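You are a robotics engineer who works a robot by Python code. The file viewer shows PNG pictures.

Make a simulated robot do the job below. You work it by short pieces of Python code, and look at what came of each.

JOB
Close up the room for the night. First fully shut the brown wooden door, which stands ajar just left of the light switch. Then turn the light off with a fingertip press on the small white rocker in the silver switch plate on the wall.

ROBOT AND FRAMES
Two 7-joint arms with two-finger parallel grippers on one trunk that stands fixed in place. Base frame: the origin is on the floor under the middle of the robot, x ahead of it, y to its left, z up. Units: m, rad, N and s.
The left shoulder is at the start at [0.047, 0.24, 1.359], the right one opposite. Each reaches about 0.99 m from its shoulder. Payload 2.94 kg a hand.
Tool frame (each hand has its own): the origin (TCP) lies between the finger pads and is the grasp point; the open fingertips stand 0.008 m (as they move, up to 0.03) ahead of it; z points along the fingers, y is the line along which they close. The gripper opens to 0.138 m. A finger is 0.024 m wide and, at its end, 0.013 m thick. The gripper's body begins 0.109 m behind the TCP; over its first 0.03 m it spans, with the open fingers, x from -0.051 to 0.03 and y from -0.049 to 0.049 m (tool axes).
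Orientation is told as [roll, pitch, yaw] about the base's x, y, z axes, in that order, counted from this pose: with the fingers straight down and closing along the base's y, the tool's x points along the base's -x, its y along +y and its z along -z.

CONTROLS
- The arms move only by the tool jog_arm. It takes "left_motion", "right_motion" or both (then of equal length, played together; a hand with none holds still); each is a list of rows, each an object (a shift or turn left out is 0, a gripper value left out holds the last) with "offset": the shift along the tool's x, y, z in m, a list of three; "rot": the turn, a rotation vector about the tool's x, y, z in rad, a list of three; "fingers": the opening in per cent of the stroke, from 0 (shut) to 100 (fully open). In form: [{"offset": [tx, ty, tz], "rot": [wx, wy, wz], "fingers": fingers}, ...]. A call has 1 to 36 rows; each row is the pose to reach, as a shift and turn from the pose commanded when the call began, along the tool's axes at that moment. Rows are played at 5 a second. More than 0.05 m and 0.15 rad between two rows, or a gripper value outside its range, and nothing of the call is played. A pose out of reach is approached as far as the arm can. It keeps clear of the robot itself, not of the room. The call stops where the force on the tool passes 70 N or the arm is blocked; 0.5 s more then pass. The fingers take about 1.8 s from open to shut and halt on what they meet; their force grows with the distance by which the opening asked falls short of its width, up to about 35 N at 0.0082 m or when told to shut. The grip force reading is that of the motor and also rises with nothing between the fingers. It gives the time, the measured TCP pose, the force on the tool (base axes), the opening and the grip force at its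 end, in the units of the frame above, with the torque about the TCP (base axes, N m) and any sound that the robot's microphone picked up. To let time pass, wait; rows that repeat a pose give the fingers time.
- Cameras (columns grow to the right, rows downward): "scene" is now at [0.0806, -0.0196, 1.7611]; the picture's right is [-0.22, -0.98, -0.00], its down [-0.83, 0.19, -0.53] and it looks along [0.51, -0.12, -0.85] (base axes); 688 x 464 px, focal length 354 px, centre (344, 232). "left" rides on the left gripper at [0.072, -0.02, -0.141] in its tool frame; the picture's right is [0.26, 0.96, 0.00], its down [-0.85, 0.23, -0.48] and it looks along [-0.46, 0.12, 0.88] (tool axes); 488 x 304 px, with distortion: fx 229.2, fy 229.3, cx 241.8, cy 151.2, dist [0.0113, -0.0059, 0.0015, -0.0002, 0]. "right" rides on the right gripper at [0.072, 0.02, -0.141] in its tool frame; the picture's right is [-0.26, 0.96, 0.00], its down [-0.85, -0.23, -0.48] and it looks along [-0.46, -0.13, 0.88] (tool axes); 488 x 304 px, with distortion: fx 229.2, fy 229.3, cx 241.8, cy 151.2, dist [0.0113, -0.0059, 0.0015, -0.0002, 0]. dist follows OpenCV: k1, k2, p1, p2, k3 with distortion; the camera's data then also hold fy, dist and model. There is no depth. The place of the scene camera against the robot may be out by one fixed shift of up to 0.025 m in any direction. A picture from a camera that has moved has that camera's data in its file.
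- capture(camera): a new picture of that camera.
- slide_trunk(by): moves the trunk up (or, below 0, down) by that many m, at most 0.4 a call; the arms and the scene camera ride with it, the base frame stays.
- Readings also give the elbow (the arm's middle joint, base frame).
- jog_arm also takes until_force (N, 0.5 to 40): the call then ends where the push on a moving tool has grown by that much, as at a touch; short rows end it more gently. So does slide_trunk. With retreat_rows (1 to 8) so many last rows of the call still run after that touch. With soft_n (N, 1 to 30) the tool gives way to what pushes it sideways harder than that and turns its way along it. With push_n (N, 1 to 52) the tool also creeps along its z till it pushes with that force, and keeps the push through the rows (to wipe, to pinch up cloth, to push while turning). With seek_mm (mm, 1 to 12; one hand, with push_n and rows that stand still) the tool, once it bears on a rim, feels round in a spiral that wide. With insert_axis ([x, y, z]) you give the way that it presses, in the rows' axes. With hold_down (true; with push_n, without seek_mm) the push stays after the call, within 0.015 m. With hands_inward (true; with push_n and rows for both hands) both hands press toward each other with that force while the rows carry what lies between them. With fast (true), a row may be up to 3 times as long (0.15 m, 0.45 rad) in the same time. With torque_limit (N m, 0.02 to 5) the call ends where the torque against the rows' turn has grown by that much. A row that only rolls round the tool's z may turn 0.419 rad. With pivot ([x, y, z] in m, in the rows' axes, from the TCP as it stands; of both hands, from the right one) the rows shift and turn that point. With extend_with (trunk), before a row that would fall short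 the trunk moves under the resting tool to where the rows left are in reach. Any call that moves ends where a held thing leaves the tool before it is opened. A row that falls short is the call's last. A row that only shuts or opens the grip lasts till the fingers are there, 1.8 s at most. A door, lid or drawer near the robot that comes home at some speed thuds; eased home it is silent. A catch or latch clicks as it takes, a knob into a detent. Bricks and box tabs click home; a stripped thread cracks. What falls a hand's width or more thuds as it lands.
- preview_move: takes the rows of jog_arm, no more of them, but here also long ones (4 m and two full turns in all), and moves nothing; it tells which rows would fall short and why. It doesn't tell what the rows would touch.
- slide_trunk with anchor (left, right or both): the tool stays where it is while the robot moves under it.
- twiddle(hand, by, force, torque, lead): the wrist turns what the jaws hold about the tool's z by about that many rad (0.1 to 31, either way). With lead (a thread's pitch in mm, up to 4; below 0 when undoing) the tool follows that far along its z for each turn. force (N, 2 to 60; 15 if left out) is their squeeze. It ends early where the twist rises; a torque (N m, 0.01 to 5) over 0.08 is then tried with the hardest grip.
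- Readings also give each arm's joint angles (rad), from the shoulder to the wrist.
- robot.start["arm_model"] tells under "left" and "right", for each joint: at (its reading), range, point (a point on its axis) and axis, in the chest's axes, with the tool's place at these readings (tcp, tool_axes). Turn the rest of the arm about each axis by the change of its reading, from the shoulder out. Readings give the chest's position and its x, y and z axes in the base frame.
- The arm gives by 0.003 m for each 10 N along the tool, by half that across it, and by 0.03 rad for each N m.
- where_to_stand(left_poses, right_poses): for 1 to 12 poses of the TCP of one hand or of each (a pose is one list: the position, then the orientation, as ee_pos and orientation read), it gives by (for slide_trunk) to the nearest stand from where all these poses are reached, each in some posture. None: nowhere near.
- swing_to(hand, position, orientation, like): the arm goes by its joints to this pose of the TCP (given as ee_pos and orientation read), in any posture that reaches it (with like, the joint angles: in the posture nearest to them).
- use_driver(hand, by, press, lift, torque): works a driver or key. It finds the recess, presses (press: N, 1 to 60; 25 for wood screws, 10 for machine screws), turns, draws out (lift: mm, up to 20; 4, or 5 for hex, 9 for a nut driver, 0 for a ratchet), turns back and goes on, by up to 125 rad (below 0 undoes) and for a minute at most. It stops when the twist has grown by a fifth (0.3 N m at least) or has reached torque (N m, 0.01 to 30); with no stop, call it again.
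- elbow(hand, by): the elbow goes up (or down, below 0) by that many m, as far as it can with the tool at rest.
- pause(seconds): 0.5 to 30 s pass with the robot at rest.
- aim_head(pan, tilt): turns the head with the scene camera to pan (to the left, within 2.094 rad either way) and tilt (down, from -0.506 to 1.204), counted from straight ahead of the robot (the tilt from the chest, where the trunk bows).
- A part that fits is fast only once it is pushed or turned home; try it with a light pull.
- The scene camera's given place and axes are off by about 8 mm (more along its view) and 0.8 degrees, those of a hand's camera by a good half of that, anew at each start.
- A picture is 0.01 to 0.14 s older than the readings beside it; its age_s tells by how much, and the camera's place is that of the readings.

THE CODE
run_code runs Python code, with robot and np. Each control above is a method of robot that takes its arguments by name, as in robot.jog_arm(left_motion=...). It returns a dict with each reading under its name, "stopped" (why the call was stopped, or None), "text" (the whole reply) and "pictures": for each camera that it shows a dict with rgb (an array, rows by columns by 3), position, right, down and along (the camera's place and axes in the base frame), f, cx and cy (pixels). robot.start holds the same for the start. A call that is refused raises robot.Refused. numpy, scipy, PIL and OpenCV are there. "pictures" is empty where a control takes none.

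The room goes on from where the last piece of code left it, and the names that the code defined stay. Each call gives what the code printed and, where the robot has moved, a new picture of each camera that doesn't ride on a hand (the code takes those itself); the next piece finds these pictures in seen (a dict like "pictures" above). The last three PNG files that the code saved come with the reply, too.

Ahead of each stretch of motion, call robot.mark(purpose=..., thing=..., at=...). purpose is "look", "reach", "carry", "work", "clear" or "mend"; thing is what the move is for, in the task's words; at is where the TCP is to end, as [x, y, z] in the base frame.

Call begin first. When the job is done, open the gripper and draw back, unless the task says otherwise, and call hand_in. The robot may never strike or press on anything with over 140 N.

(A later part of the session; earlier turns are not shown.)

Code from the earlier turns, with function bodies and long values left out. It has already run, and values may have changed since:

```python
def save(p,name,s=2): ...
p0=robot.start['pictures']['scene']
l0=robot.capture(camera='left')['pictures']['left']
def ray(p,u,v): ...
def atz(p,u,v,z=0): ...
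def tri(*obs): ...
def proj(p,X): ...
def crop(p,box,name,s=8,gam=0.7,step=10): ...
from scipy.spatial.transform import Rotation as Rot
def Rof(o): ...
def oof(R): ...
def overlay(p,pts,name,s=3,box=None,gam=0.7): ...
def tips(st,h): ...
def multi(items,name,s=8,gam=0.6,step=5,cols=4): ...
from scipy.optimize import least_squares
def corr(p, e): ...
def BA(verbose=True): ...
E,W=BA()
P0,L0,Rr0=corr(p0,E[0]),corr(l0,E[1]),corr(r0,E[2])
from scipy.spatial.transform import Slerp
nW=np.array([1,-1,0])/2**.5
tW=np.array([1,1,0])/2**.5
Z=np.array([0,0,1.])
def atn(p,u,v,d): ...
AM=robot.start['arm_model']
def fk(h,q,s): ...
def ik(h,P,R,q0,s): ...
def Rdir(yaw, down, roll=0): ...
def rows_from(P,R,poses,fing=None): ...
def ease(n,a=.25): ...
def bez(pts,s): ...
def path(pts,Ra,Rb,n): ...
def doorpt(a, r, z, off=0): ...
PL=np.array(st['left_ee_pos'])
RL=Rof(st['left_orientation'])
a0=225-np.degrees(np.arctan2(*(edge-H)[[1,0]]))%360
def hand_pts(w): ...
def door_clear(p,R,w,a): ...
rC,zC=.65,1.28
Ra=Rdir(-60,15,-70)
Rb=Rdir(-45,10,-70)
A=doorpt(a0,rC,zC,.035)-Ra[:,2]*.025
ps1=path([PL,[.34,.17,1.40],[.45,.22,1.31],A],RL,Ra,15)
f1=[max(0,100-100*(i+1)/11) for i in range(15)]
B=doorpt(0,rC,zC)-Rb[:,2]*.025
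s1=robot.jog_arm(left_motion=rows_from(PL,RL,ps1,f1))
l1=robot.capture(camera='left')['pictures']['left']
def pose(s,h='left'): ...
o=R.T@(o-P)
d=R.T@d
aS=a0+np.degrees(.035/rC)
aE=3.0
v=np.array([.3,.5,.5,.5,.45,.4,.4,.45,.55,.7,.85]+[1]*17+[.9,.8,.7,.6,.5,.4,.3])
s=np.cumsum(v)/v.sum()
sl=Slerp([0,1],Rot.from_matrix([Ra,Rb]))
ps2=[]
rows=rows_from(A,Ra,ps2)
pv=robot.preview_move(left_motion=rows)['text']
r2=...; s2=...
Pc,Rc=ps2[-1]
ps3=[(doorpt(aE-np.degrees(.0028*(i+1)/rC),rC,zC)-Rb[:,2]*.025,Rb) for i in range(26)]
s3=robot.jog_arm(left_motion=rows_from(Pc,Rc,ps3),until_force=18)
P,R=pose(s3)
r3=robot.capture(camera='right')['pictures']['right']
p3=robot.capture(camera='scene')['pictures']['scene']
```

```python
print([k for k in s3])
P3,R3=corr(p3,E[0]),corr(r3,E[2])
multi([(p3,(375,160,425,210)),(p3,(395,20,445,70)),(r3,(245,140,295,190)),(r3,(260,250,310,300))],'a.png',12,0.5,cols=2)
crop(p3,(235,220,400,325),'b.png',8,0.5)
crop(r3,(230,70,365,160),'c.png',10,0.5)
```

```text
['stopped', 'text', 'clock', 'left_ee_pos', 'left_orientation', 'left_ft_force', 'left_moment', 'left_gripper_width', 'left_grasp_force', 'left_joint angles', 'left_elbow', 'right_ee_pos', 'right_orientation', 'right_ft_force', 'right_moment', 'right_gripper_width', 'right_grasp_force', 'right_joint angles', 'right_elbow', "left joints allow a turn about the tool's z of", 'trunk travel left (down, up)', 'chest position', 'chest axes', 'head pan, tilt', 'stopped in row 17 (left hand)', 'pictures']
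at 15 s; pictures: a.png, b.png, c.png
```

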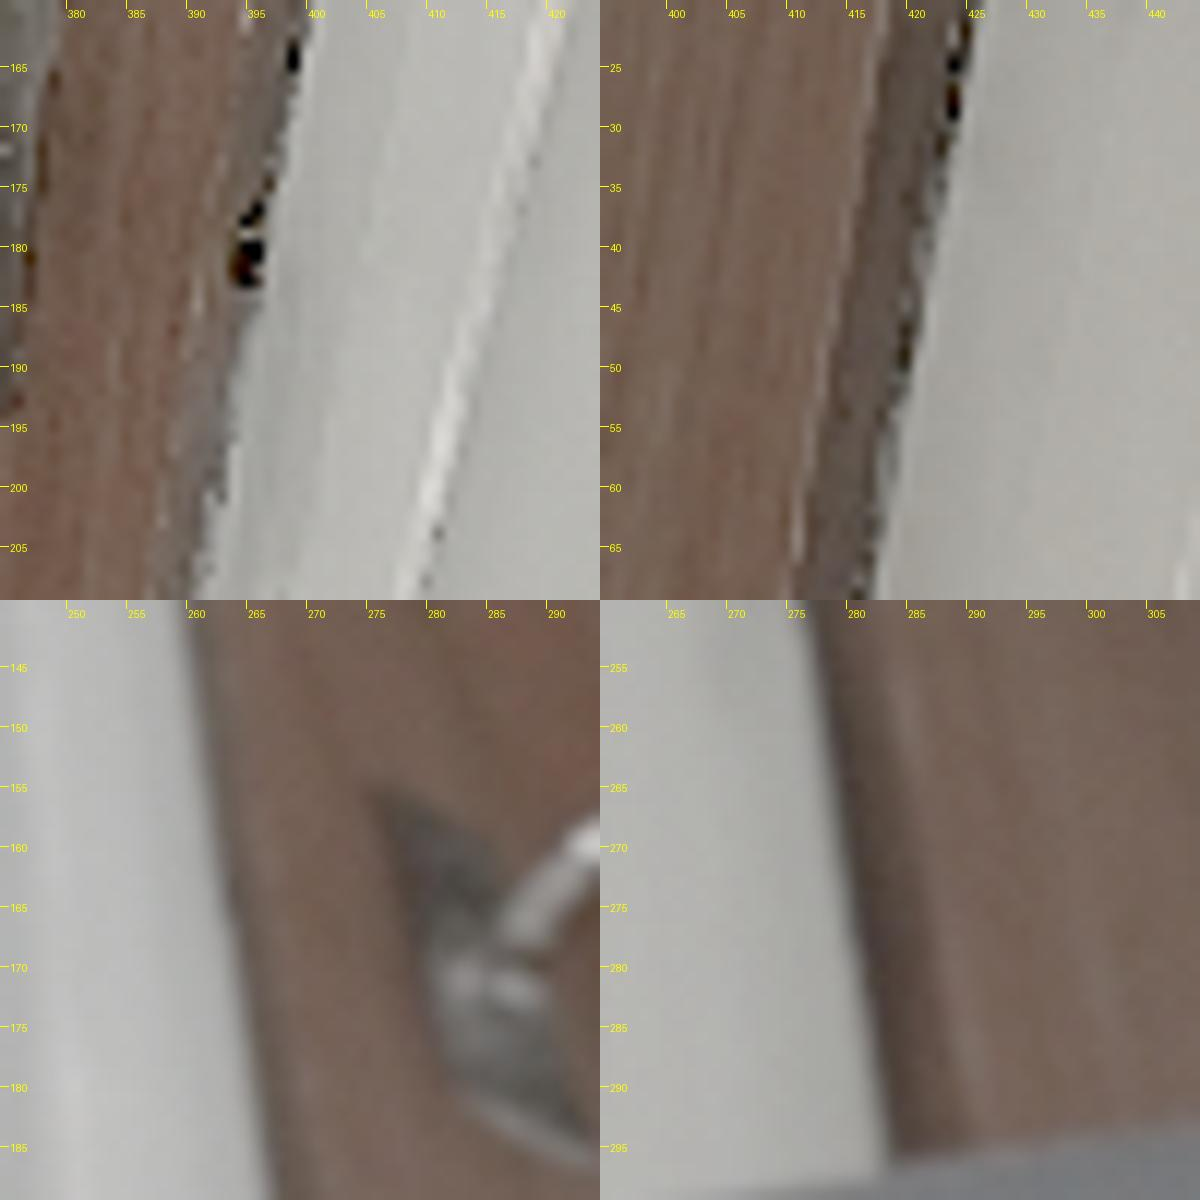

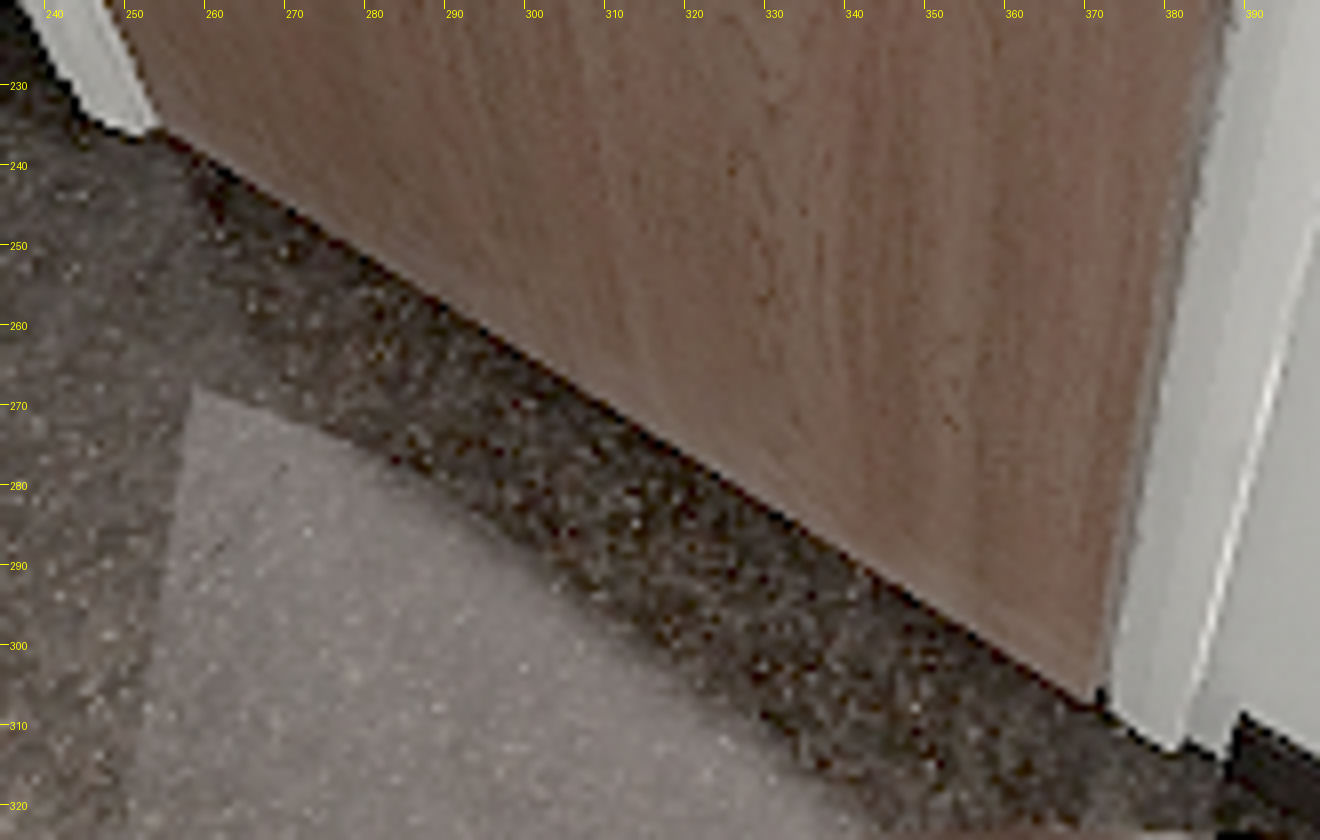

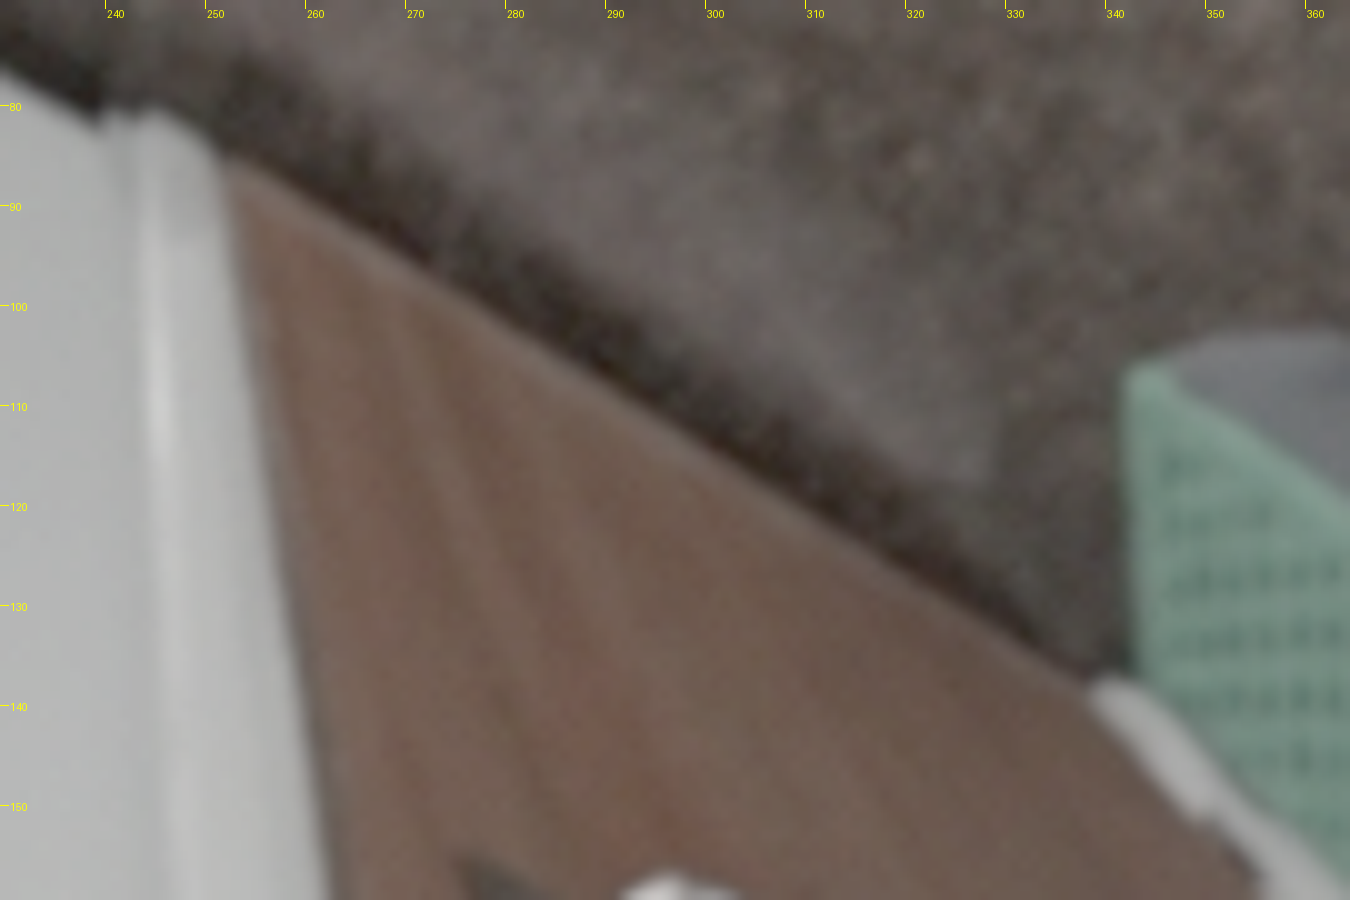

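```python
def nt(X):return np.array([X@nW,X@tW,X[2]])
print('door bottom scene',[nt(atz(P3,*uv,.008)) for uv in[(255,235.5),(300,263.5),(370.5,307.7)]])
print('door bottom right',[nt(atz(R3,*uv,.008)) for uv in[(338,138.5),(253.5,85.5)]])
print('frame',[nt(atz(P3,*uv,0)) for uv in[(245,233.5),(251.5,237),(373.3,308.3),(381,313.7)]])
def vline(*obs):
    A=[];b=[]
    for p,u,v in obs:
        o,d=ray(p,u,v);m=np.array([-d[1],d[0]]);m/=np.linalg.norm(m);A.append(m);b.append(m@o[:2])
    return np.r_[np.linalg.lstsq(np.array(A),np.array(b),rcond=None)[0],0]
print('door edge',nt(vline((P3,418.3,20),(P3,411.3,65),(R3,282.7,252),(R3,290,292))))
print('jamb edge',nt(vline((P3,426,20),(P3,418,65),(R3,277,252),(R3,283,292))))
```

```text
door bottom scene [array([0.653 , 1.0334, 0.008 ]), array([0.6452, 0.7099, 0.008 ]), array([0.6328, 0.2581, 0.008 ])]
door bottom right [array([0.6522, 1.0294, 0.008 ]), array([0.6318, 0.2616, 0.008 ])]
frame [array([ 0.6355,  1.0957, -0.    ]), array([0.6373, 1.0486, 0.    ]), array([0.6402, 0.2454, 0.    ]), array([0.6363, 0.1982, 0.    ])]
door edge [0.6378 0.2625 0.    ]
jamb edge [0.6387 0.2498 0.    ]
at 15 s; pictures: none, as the robot has not moved
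```

```python
print(s2['pictures'].keys(),s1['pictures'].keys())
it=[(p0,(275,261,295,281)),(l0,(217,90,237,110)),(r2,(257,145,277,165))]
if 'scene' in s2['pictures']: it.append((s2['pictures']['scene'],(381,179,401,199)))
multi(it,'a.png',26,0.6,cols=2)
```

```text
dict_keys([]) dict_keys([])
at 15 s; pictures: a.png
```

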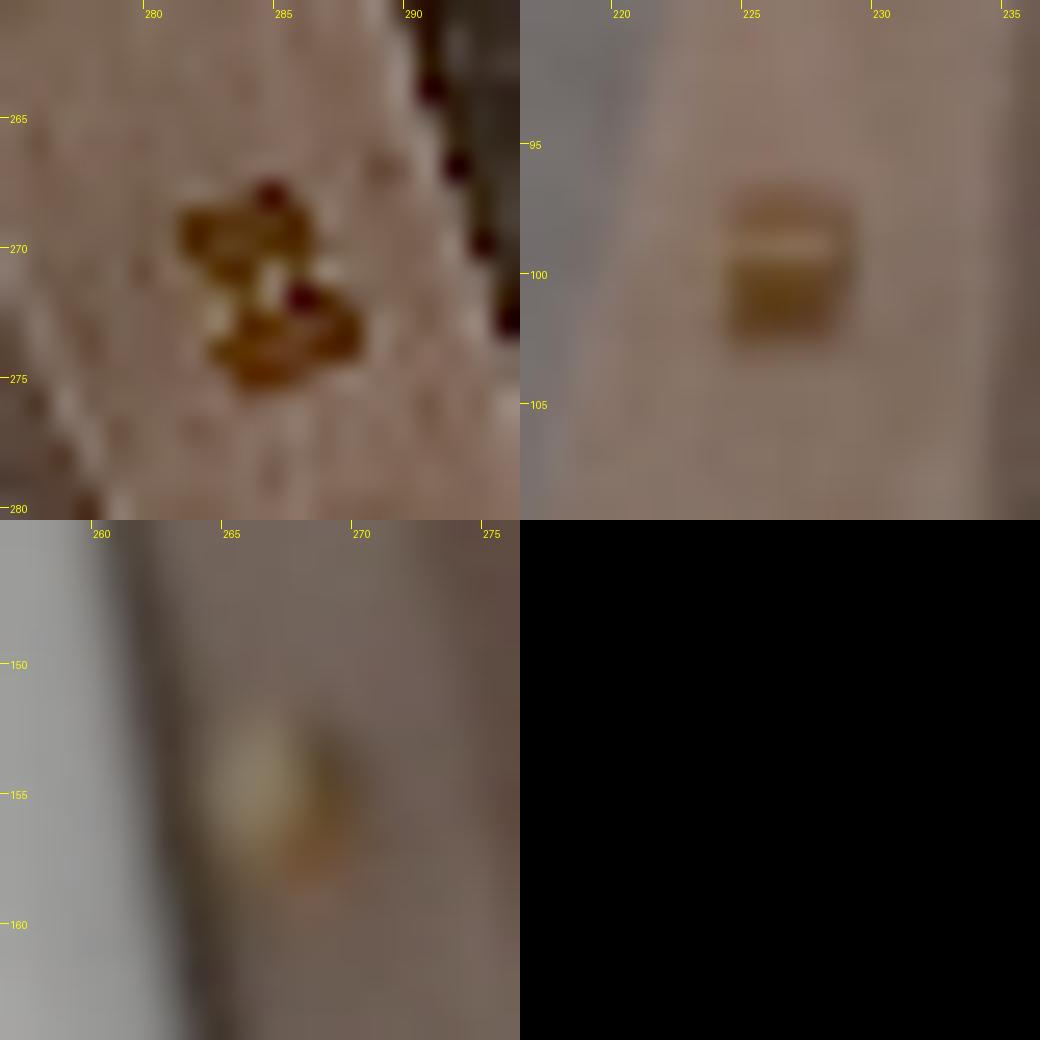

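```python
P,R=pose(s3)
ps4=[(P+nW*.0025*(i+1),R) for i in range(24)]
robot.mark(purpose='work',thing='brown wooden door',at=[float(x) for x in P+nW*.019])
s4=robot.jog_arm(left_motion=rows_from(P,R,ps4),until_force=28);print(s4['text'])
P,R=pose(s4);print('tip n',(P+R[:,2]*.022)@nW)
r4=robot.capture(camera='right')['pictures']['right'];save(r4,'r4.png')
p4=robot.capture(camera='scene')['pictures']['scene'];crop(p4,(300,60,460,340),'a.png',4,0.6)
```

```text
clock: 17.4
left_ee_pos: [0.6988, -0.1677, 1.2854]
left_orientation: [-1.394, -0.343, 0.727]
left_ft_force: [-10.0, 6.0, 2.6]
left_moment: [-0.08, -0.11, 0.08]
left_gripper_width: 0.0
left_grasp_force: 27.6
left_joint angles: [2.412, 0.223, -2.438, 1.74, 2.862, 0.801, 1.222]
left_elbow: [0.3141, 0.1157, 1.5957]
right_ee_pos: [0.3436, -0.259, 1.4558]
right_orientation: [0.001, 0.002, -0.002]
right_ft_force: [-0.2, 0.7, 0.1]
right_moment: [-0.02, -0.01, -0.03]
right_gripper_width: 0.1382
right_grasp_force: 0.2
right_joint angles: [2.101, 1.473, -1.285, 1.791, -0.902, 2.011, -2.21]
right_elbow: [0.1953, -0.5294, 1.544]
left joints allow a turn about the tool's z of: [4.363, -1.745]
trunk travel left (down, up): [-0.5, 0.234]
chest position: [0.0057, 0.0009, 1.329]
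chest axes: [[0.9998, -0.0009, -0.0177], [0.0008, 1.0, -0.001], [0.0177, 0.001, 0.9998]]
head pan, tilt: [-0.223, 1.018]
stopped in row 10 (left hand): the force on the tool changed by as much as was asked; the commanded pose now lies on the row's line, as far along as the tool got
tip n 0.6344041257124958
at 17 s; pictures: scene, r4.png, a.png
```

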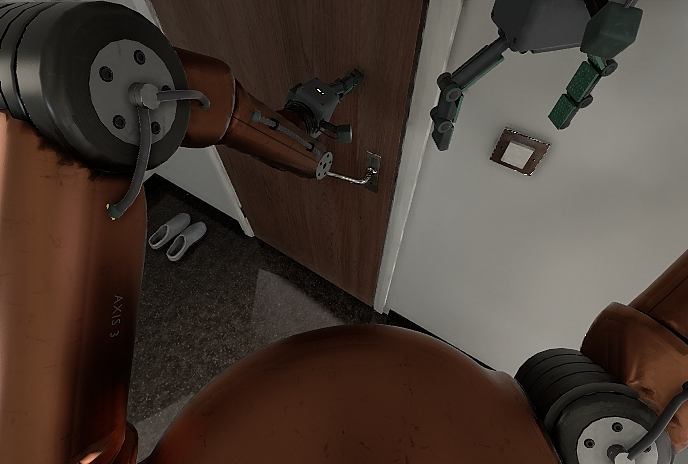

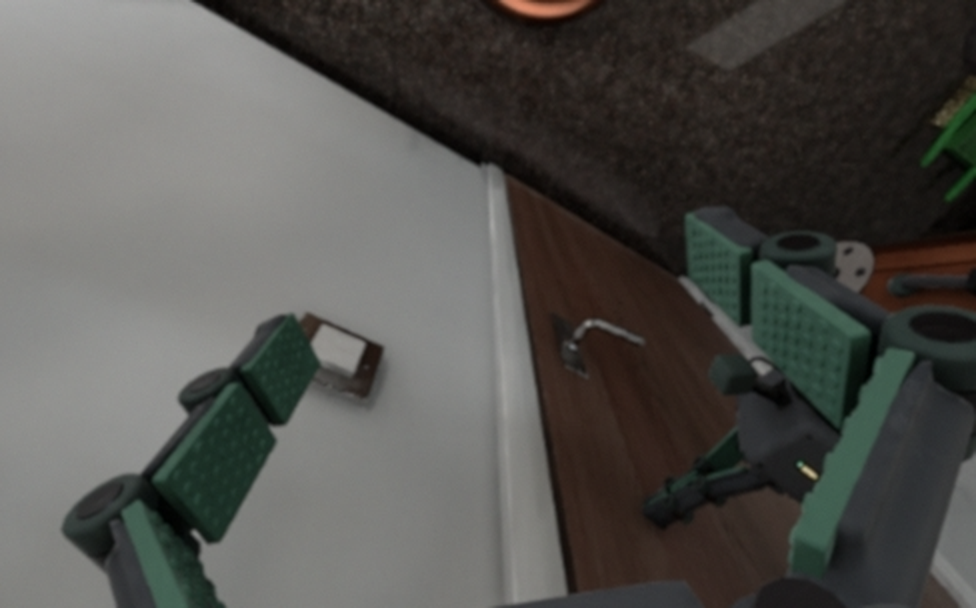

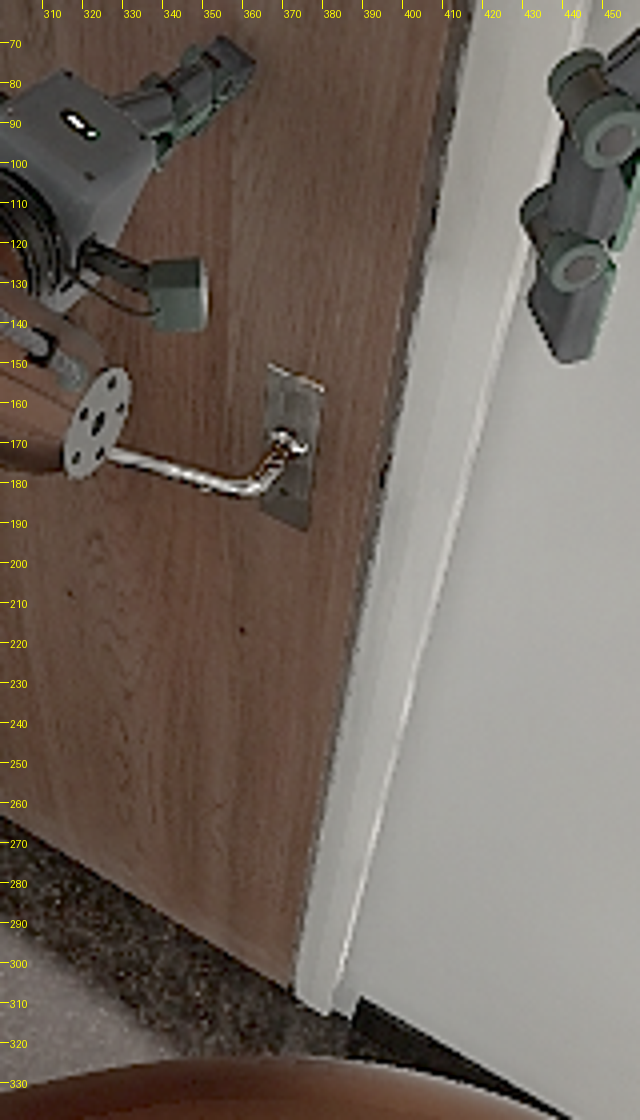

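```python
multi([(r2,(275,140,345,195)),(r3,(270,145,340,200)),(r4,(270,145,340,200)),(p4,(315,145,385,200))],'a.png',10,0.6,cols=2)
for r,dn,el,tp in[(r2,.597,(305,152),(334,171)),(r3,.628,(295,159.5),(327,177)),(r4,.633,(294,161.3),(321,171))]:
    c=corr(r,E[2]);a=nt(atn(c,*el,dn-.052));b=nt(atn(c,*tp,dn-.045));print(a,b,np.degrees(np.arctan2(a[2]-b[2],b[1]-a[1])),np.linalg.norm(a-b))
```

```text
[0.545  0.3309 1.0288] [0.552  0.4407 1.0336] -2.5210580069755806 0.11013000275599169
[0.576  0.3149 1.0374] [0.583  0.4428 1.0235] 6.22277383491918 0.12884563637253404
[0.581  0.3171 1.0352] [0.588  0.4414 0.9823] 23.04000646116569 0.13527872125761312
at 17 s; pictures: a.png
```

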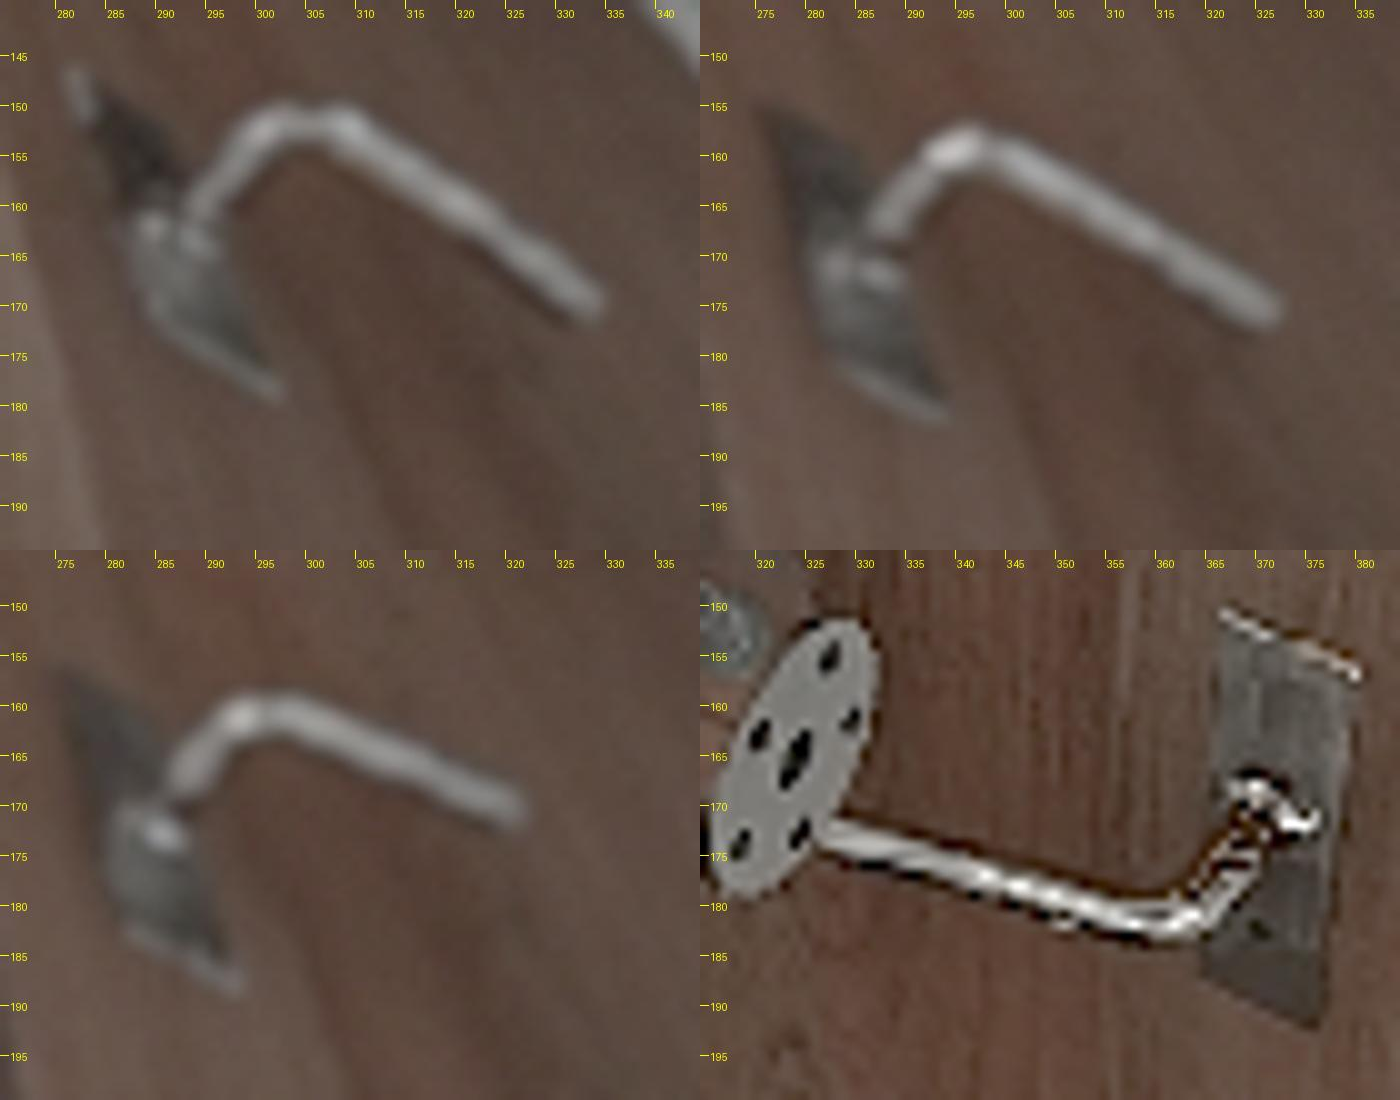

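```python
P,R=pose(s4)
ps5=[(P+nW*.0025*(i+1),R) for i in range(20)]
robot.mark(purpose='work',thing='brown wooden door',at=[float(x) for x in P+nW*.014])
s5=robot.jog_arm(left_motion=rows_from(P,R,ps5),until_force=38);print(s5['text'])
P,R=pose(s5);print('tip n',(P+R[:,2]*.022)@nW)
r5=robot.capture(camera='right')['pictures']['right'];save(r5,'r5.png')
p5=robot.capture(camera='scene')['pictures']['scene'];crop(p5,(300,60,460,340),'a.png',4,0.6)
```

```text
clock: 19.9
left_ee_pos: [0.7068, -0.1747, 1.2841]
left_orientation: [-1.39, -0.344, 0.727]
left_ft_force: [-6.9, 6.8, 0.4]
left_moment: [-0.03, -0.04, 0.07]
left_gripper_width: 0.0
left_grasp_force: 27.9
left_joint angles: [2.396, 0.218, -2.426, 1.696, 2.866, 0.77, 1.215]
left_elbow: [0.315, 0.1143, 1.5912]
right_ee_pos: [0.3441, -0.2595, 1.4555]
right_orientation: [0.001, 0.002, -0.002]
right_ft_force: [0.2, -0.4, 1.0]
right_moment: [-0.04, 0.01, 0.03]
right_gripper_width: 0.1382
right_grasp_force: 0.0
right_joint angles: [2.101, 1.473, -1.285, 1.791, -0.902, 2.011, -2.21]
right_elbow: [0.1949, -0.5299, 1.5484]
left joints allow a turn about the tool's z of: [4.363, -1.745]
trunk travel left (down, up): [-0.5, 0.234]
chest position: [0.0054, 0.0007, 1.3282]
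chest axes: [[0.9998, -0.0008, -0.0181], [0.0008, 1.0, -0.0005], [0.0181, 0.0005, 0.9998]]
head pan, tilt: [-0.223, 1.018]
heard: click, thud
stopped in row 10 (left hand): the force on the tool changed by as much as was asked; the commanded pose now lies on the row's line, as far along as the tool got
tip n 0.644997020947697
at 20 s; pictures: scene, r5.png, a.png
```

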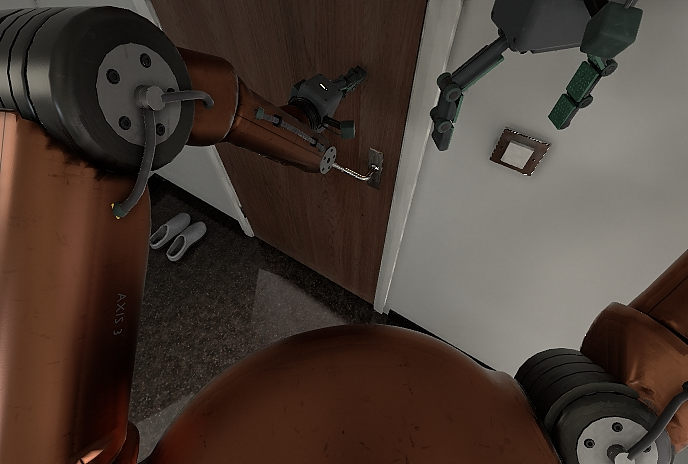

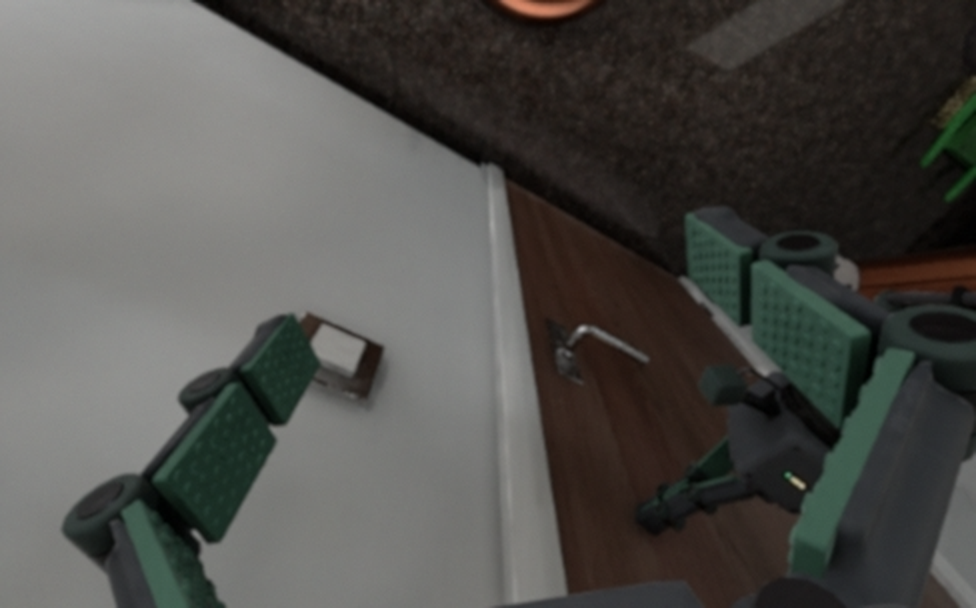

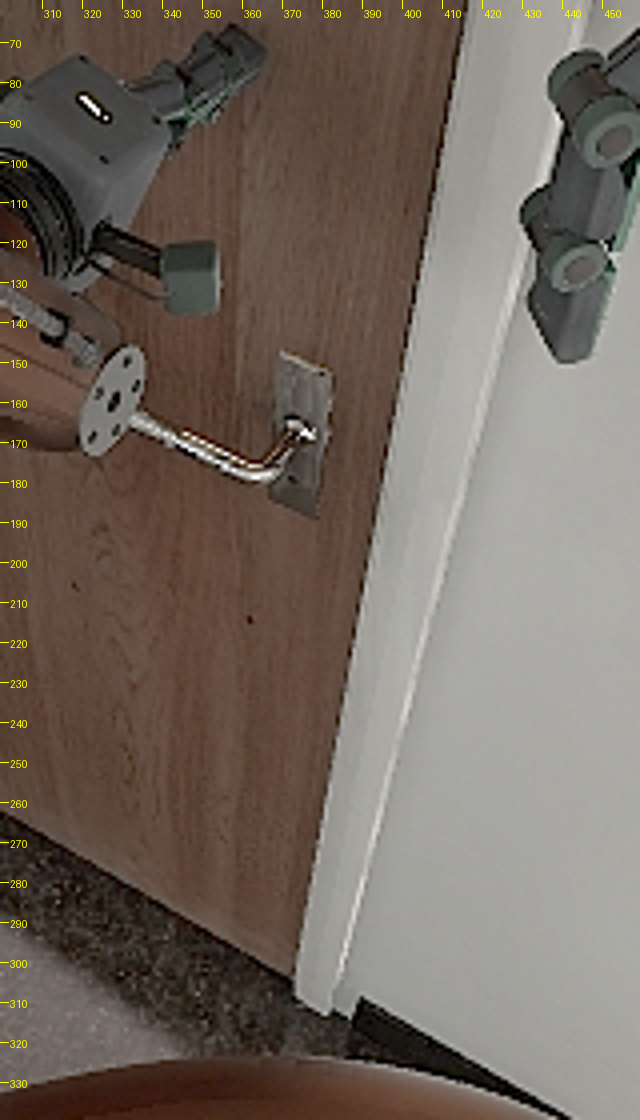

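```python
P5=corr(p5,E[0]);R5=corr(r5,E[2])
print('door bottom',nt(atz(P5,373,304.5,.008)))
def ntz(n,t,z):return n*nW+t*tW+z*Z
obsS={'pl':{(1,-1):(489.5,159),(-1,-1):(529.5,176),(1,1):(504.5,128.5),(-1,1):(551,146)},
      'rk':{(1,-1):(500.3,160),(-1,-1):(521.8,169),(1,1):(510.2,141.7),(-1,1):(533.8,150.7)},
      'rb':{(1,1):(511.8,139.6),(-1,1):(535.3,148.5)}}
obsR={'pl':{(1,-1):(191,172.3),(-1,-1):(152.5,154.7),(1,1):(182,198)},
      'rk':{(1,-1):(182.7,169.7),(-1,-1):(160.2,160.2),(1,1):(176.6,185.5)},'rb':{(1,1):(175.3,188.2)}}
def swpt(x,k,a,b):
    n,t,z,pw,ph,rw,rh,ht,hb=x
    if k=='pl':return ntz(n,t+a*pw,z+b*ph)
    if k=='rb':return ntz(n,t+a*rw,z+b*rh)
    return ntz(n-(ht if b>0 else hb),t+a*rw,z+b*rh)
def fitsw(views):
    def r(x):return np.concatenate([proj(c,swpt(x,k,*ab))-uv for c,o in views for k in o for ab,uv in o[k].items()])
    s=least_squares(r,[.64,.02,1.253,.041,.041,.022,.022,.006,.006],x_scale=.01);print(s.x,np.abs(s.fun).max());return s.x
xs=fitsw([(P0,obsS),(Rr0,obsR)])
P,R=pose(s5)
for yaw,dn,roll in[(-48,8,-90),(-55,8,-90),(-48,0,-90)]:
    Rs=Rdir(yaw,dn,roll);S=ntz(xs[0]-.06,xs[1],xs[2])-Rs[:,2]*.022
    ps=path([P,P-nW*.09,S-nW*.03+tW*.06,S],R,Rs,14)
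    print(robot.preview_move(left_motion=rows_from(P,R,ps+[(S+nW*.06,Rs)]))['text'])
    q=np.array(s5['left_joint angles'])
    for i,(p,r) in enumerate(ps):
        q,e=ik('left',p,r,q,s5)
        if i in(4,8,13):print(i,q.round(2),round(e,2),fk('left',q,s5)[2][[3,4,5]].round(2).tolist())
```

```text
door bottom [0.6545 0.2555 0.008 ]
[0.6367 0.0199 1.2537 0.0411 0.0405 0.0222 0.024  0.0071 0.0081] 0.9981019848820551
left hand would fall short: row 4, 5, 6, 7, 8, 9, 10, 11, 12, 13, 14, 15 (row 4: joint 3, 5 at its end (1 is at the shoulder); short by 0.026 m and 0.035 rad; another posture of the arm reaches the last pose; with extend_with the robot looks for a place from which the rows are in reach)
4 [ 2.61  0.05 -2.55  1.96  2.86  1.03  1.58] 1.89 [[0.25, 0.04, 1.61], [0.31, 0.01, 1.52], [0.45, 0.02, 1.33]]
8 [ 2.97 -0.24 -2.46  2.03  2.86  1.02  2.09] 7.94 [[0.11, -0.05, 1.59], [0.19, -0.08, 1.51], [0.37, -0.07, 1.35]]
13 [ 2.97 -0.23 -2.29  1.88  2.86  0.88  2.13] 11.22 [[0.11, -0.05, 1.6], [0.17, -0.1, 1.52], [0.35, -0.14, 1.35]]
left hand would fall short: row 5, 6, 7, 8, 9, 10, 11, 12, 13, 14, 15 (row 5: joint 3, 5 at its end (1 is at the shoulder); short by 0.023 m and 0.017 rad; another posture of the arm reaches the last pose; with extend_with the robot looks for a place from which the rows are in reach)
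4 [ 2.6   0.06 -2.53  1.97  2.86  1.03  1.55] 0.83 [[0.25, 0.05, 1.61], [0.31, 0.01, 1.52], [0.45, 0.01, 1.32]]
8 [ 2.87 -0.16 -2.42  2.04  2.86  1.08  1.92] 5.91 [[0.15, -0.03, 1.61], [0.21, -0.06, 1.52], [0.37, -0.06, 1.33]]
13 [ 2.97 -0.25 -2.29  1.91  2.86  0.97  2.09] 8.22 [[0.11, -0.06, 1.59], [0.17, -0.11, 1.51], [0.34, -0.14, 1.34]]
left hand would fall short: row 4, 5, 6, 7, 8, 9, 10, 11, 12, 13, 14, 15 (row 4: joint 3, 5 at its end (1 is at the shoulder); short by 0.02 m and 0.017 rad; another posture of the arm reaches the last pose; with extend_with the robot looks for a place from which the rows are in reach)
4 [ 2.5   0.19 -2.43  1.97  2.86  1.03  1.35] 1.92 [[0.29, 0.1, 1.61], [0.34, 0.05, 1.52], [0.45, 0.02, 1.31]]
8 [ 0.89  0.05 -0.94  2.05  2.86  1.1  -0.8 ] 4.48 [[0.33, 0.2, 1.09], [0.33, 0.09, 1.15], [0.27, -0.12, 1.23]]
13 [ 0.72 -0.24 -0.9   1.92  2.86  1.02 -0.99] 0.35 [[0.25, 0.11, 1.06], [0.27, 0.01, 1.12], [0.23, -0.19, 1.25]]
at 20 s; pictures: scene
```

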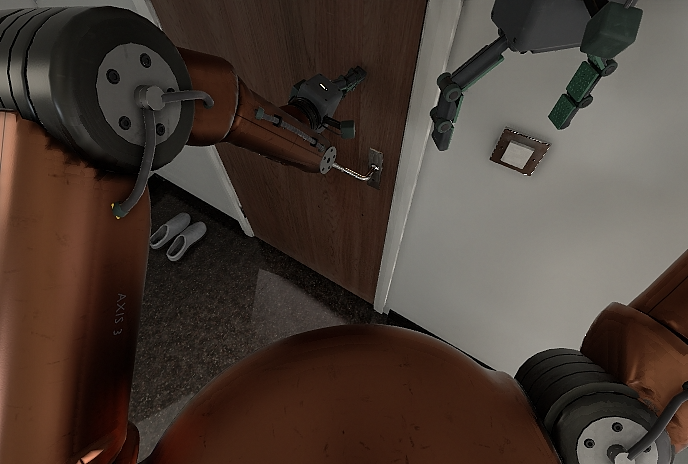

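```python
PR,RR=pose(s5,'right');SHR=np.array([.047,-.24,1.359])
for yaw,dn,roll in[(-75,20,-90),(-75,20,-60),(-72,10,-90),(-72,30,-75),(-70,35,-70),(-65,45,-65),(-75,20,0),(-75,30,0),(-70,40,0),(-75,5,-90)]:
    Rs=Rdir(yaw,dn,roll);S=ntz(xs[0]-.04,xs[1],xs[2])-Rs[:,2]*.022
    ps=path([PR,(PR+S)/2,S],RR,Rs,14)
    print(yaw,dn,roll,'min wd',round(min(np.linalg.norm(p-r[:,2]*.257-SHR) for p,r in ps),3),robot.preview_move(right_motion=rows_from(PR,RR,ps+[(S+nW*.04,Rs)]))['text'])
for yaw,dn,roll in[(-70,15,-90),(-75,20,-90),(-65,25,-90)]:
    Rs=Rdir(yaw,dn,roll);S=ntz(xs[0]-.05,xs[1],xs[2])-Rs[:,2]*.022
    ps=path([P,P-nW*.07,S-nW*.02+tW*.06,S],R,Rs,14)
    print('L',yaw,dn,robot.preview_move(left_motion=rows_from(P,R,ps+[(S+nW*.05,Rs)]))['text'])
for yaw,dn,roll in[(-45,10,-90),(-45,30,-90),(-55,20,-90),(-55,30,0)]:
    Rs=Rdir(yaw,dn,roll);S=ntz(xs[0]-.06,xs[1],xs[2])-Rs[:,2]*.022
    print(yaw,dn,robot.where_to_stand(right_poses=[[float(x) for x in np.r_[S,oof(Rs)]],[float(x) for x in np.r_[S+nW*.06,oof(Rs)]]])['text'])
```

```text
-75 20 -90 min wd 0.332 every row is in reach
-75 20 -60 min wd 0.325 every row is in reach
-72 10 -90 min wd 0.319 every row is in reach
-72 30 -75 min wd 0.322 every row is in reach
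-70 35 -70 min wd 0.319 every row is in reach
-65 45 -65 min wd 0.319 every row is in reach
-75 20 0 min wd 0.298 every row is in reach
-75 30 0 min wd 0.314 every row is in reach
-70 40 0 min wd 0.32 every row is in reach
-75 5 -90 min wd 0.333 every row is in reach
L -70 15 every row is in reach
L -75 20 every row is in reach
L -65 25 left hand would fall short: row 11 (row 11: joint 1, 5 at its end (1 is at the shoulder); short by 0.013 m and 0.0 rad; another posture of the arm reaches the last pose; with extend_with the robot looks for a place from which the rows are in reach)
-45 10 by: 0.1
-45 30 by: -0.1
-55 20 by: 0.0
-55 30 by: 0.0
at 20 s; pictures: scene
```

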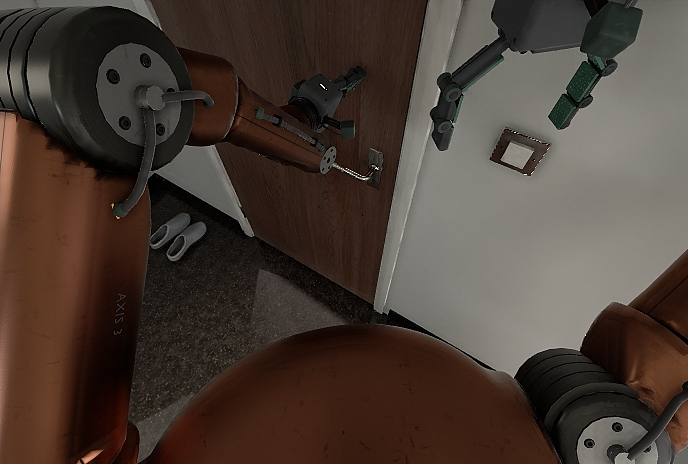

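```python
Rq=Rdir(-55,18,-70);Q=doorpt(12,rC+.02,zC+.01)-Rq[:,2]*.025
ps6=path([P,P-nW*.07,Q],R,Rq,10);f6=[0,0,12,25,38,50,63,75,88,100]
rows=rows_from(P,R,ps6,f6);pv=robot.preview_move(left_motion=rows)['text'];print(pv)
if pv.startswith('every'):
    robot.mark(purpose='clear',thing='brown wooden door',at=[float(x) for x in Q])
    s6=robot.jog_arm(left_motion=rows);print(s6['text'])
    PR,RR=pose(s6,'right')
    for yaw,dn,roll in[(-55,20,-90),(-60,20,-90),(-60,30,-90),(-65,20,-90),(-65,30,-90),(-60,25,-60),(-60,25,0),(-65,25,0)]:
        Rs=Rdir(yaw,dn,roll);S=ntz(xs[0]-.05,xs[1],xs[2])-Rs[:,2]*.022
        ps=path([PR,(PR+S)/2,S],RR,Rs,14)
        print(yaw,dn,roll,round(Rot.from_matrix(RR.T@Rs).magnitude(),2),robot.preview_move(right_motion=rows_from(PR,RR,ps+[(S+nW*.045-Z*.025,Rs),(S-Z*.025,Rs)]))['text'])
```

```text
every row is in reach
clock: 22.3
left_ee_pos: [0.6042, -0.0738, 1.2985]
left_orientation: [-1.23, -0.332, 0.494]
left_ft_force: [0.7, 0.3, -1.1]
left_moment: [0.01, 0.01, -0.01]
left_gripper_width: 0.1381
left_grasp_force: 0.0
left_joint angles: [2.498, 0.649, -2.428, 2.149, 2.517, 0.653, 1.168]
left_elbow: [0.2839, 0.2616, 1.6524]
right_ee_pos: [0.3426, -0.2606, 1.4548]
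right_orientation: [0.001, 0.002, 0.0]
right_ft_force: [-0.1, -1.1, 0.1]
right_moment: [0.01, -0.03, 0.0]
right_gripper_width: 0.1382
right_grasp_force: 0.0
right_joint angles: [2.103, 1.473, -1.283, 1.789, -0.901, 2.012, -2.21]
right_elbow: [0.1944, -0.529, 1.5462]
left joints allow a turn about the tool's z of: [4.363, -2.269]
trunk travel left (down, up): [-0.5, 0.234]
chest position: [0.008, -0.0013, 1.3283]
chest axes: [[0.9998, 0.0, -0.0197], [0.0, 1.0, 0.0001], [0.0197, -0.0001, 0.9998]]
head pan, tilt: [-0.223, 1.018]
-55 20 -90 1.35 every row is in reach
-60 20 -90 1.32 every row is in reach
-60 30 -90 1.16 every row is in reach
-65 20 -90 1.29 every row is in reach
-65 30 -90 1.13 every row is in reach
-60 25 -60 1.14 every row is in reach
-60 25 0 1.51 every row is in reach
-65 25 0 1.56 every row is in reach
at 22 s; pictures: scene
```

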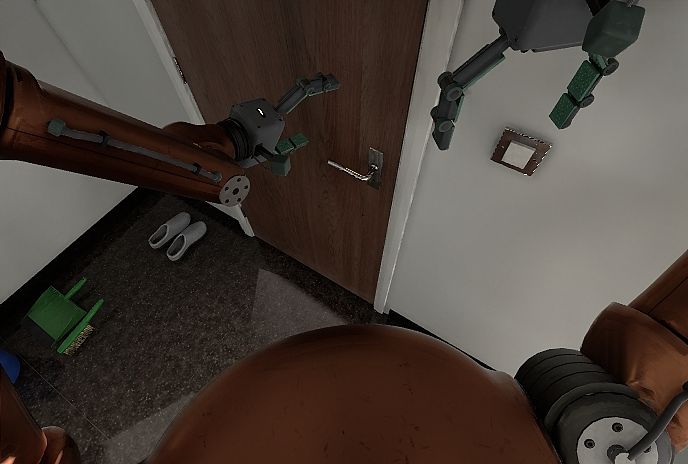

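```python
pv=robot.preview_move(right_motion=rows_from(PR,RR,ps));print({k:v for k,v in pv.items() if k!='pictures'})
def fk2(h,q,s):
    m=AM[h];Rc=np.array(s['chest axes']).T;R=np.eye(3);ax=[]
    for i in range(7):
        a=np.array(m['axis'][i]);a/=np.linalg.norm(a);ax.append(Rc@R@a);R=R@Rot.from_rotvec(a*(q[i]-m['at'][i])).as_matrix()
    return np.array(ax)
def ring(c,a,r,n=24):
    u=np.cross(a,[.3,.2,1]);u/=np.linalg.norm(u);v=np.cross(a,u)
    return [c+r*(u*np.cos(t)+v*np.sin(t)) for t in np.linspace(0,2*np.pi,n)]
q=s5['left_joint angles'];pts=fk('left',q,s5)[2];ax=fk2('left',q,s5)
print(pts,ax)
overlay(P5,list(pts)+ring(pts[3]+ax[3]*.05,ax[3],.05)+ring(pts[3]-ax[3]*.05,ax[3],.05)+[pts[3]+ax[3]*t for t in np.arange(-.08,.081,.02)]+[pts[4]+ax[4]*t for t in np.arange(-.4,.1,.02)],'a.png',2)
print('now',[round(p@nW,3) for p in fk('right',s6['right_joint angles'],s6)[2]])
for yaw,dn,roll in[(-55,20,-90),(-60,30,-90),(-65,45,-90),(-75,30,-90),(-80,20,-90),(-60,55,-90),(-45,55,-90),(-45,50,0),(-60,45,0)]:
    Rs=Rdir(yaw,dn,roll);S=ntz(xs[0]-.05,xs[1],xs[2]-.01)-Rs[:,2]*.022
    ps=path([PR,(PR+S)/2,S],RR,Rs,14)+[(S+nW*.045,Rs)]
    q=np.array(s6['right_joint angles']);el=[]
    for p,r in ps:
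        q,e=ik('right',p,r,q,s6);el.append(fk('right',q,s6)[2][3])
    el=np.array(el);print(yaw,dn,roll,'max n',(el@nW).max().round(3),el[-1],q.round(2),round(e,2))
```

```text
{'stopped': None, 'text': 'every row is in reach', 'every row is in reach': ''}
[[ 0.0252  0.1758  1.3279]
 [ 0.0407  0.2386  1.3638]
 [ 0.118   0.2055  1.4382]
 [ 0.3143  0.1135  1.589 ]
 [ 0.3838  0.0557  1.5178]
 [ 0.5274  0.003   1.3278]
 [ 0.5658 -0.0354  1.3186]] [[-0.006  -0.9555 -0.2949]
 [-0.7231 -0.1995  0.6612]
 [-0.6879  0.2948 -0.6632]
 [ 0.5217  0.8361 -0.1695]
 [-0.4147  0.4221  0.8061]
 [-0.7049 -0.7092  0.0088]
 [-0.6982  0.6961  0.1667]]
now [np.float64(0.144), np.float64(0.203), np.float64(0.296), np.float64(0.513), np.float64(0.525), np.float64(0.429), np.float64(0.429)]
-55 20 -90 max n 0.522 [ 0.2539 -0.4843  1.5562] [ 2.17  1.27 -2.1   2.42 -2.17  1.92 -2.33] 0.0
-60 30 -90 max n 0.535 [ 0.2322 -0.5227  1.5239] [ 2.02  1.4  -1.82  2.32 -2.05  1.93 -2.51] 0.0
-65 45 -90 max n 0.537 [ 0.2061 -0.5501  1.5007] [ 1.89  1.51 -1.59  2.16 -1.85  1.88 -2.67] 0.0
-75 30 -90 max n 0.528 [ 0.2696 -0.4766  1.5482] [ 2.11  1.23 -1.99  2.12 -1.87  1.95 -2.32] 0.0
-80 20 -90 max n 0.511 [ 0.3074 -0.4115  1.569 ] [ 2.17  1.02 -2.2   2.05 -1.81  1.96 -2.15] 0.0
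-60 55 -90 max n 0.527 [ 0.1714 -0.5706  1.4886] [ 1.82  1.62 -1.48  2.11 -1.74  1.77 -2.88] 0.0
-45 55 -90 max n 0.517 [ 0.1166 -0.5413  1.5742] [ 2.74  1.56 -2.57  2.19 -1.7   1.34 -3.  ] 1.59
-45 50 0 max n 0.513 [ 0.1291 -0.5851  1.484 ] [ 1.84  1.74 -1.48  2.25 -1.83  1.63 -1.51] 0.0
-60 45 0 max n 0.534 [ 0.1911 -0.559   1.4969] [ 1.88  1.56 -1.56  2.21 -1.87  1.84 -1.18] 0.0
at 22 s; pictures: scene, a.png
```

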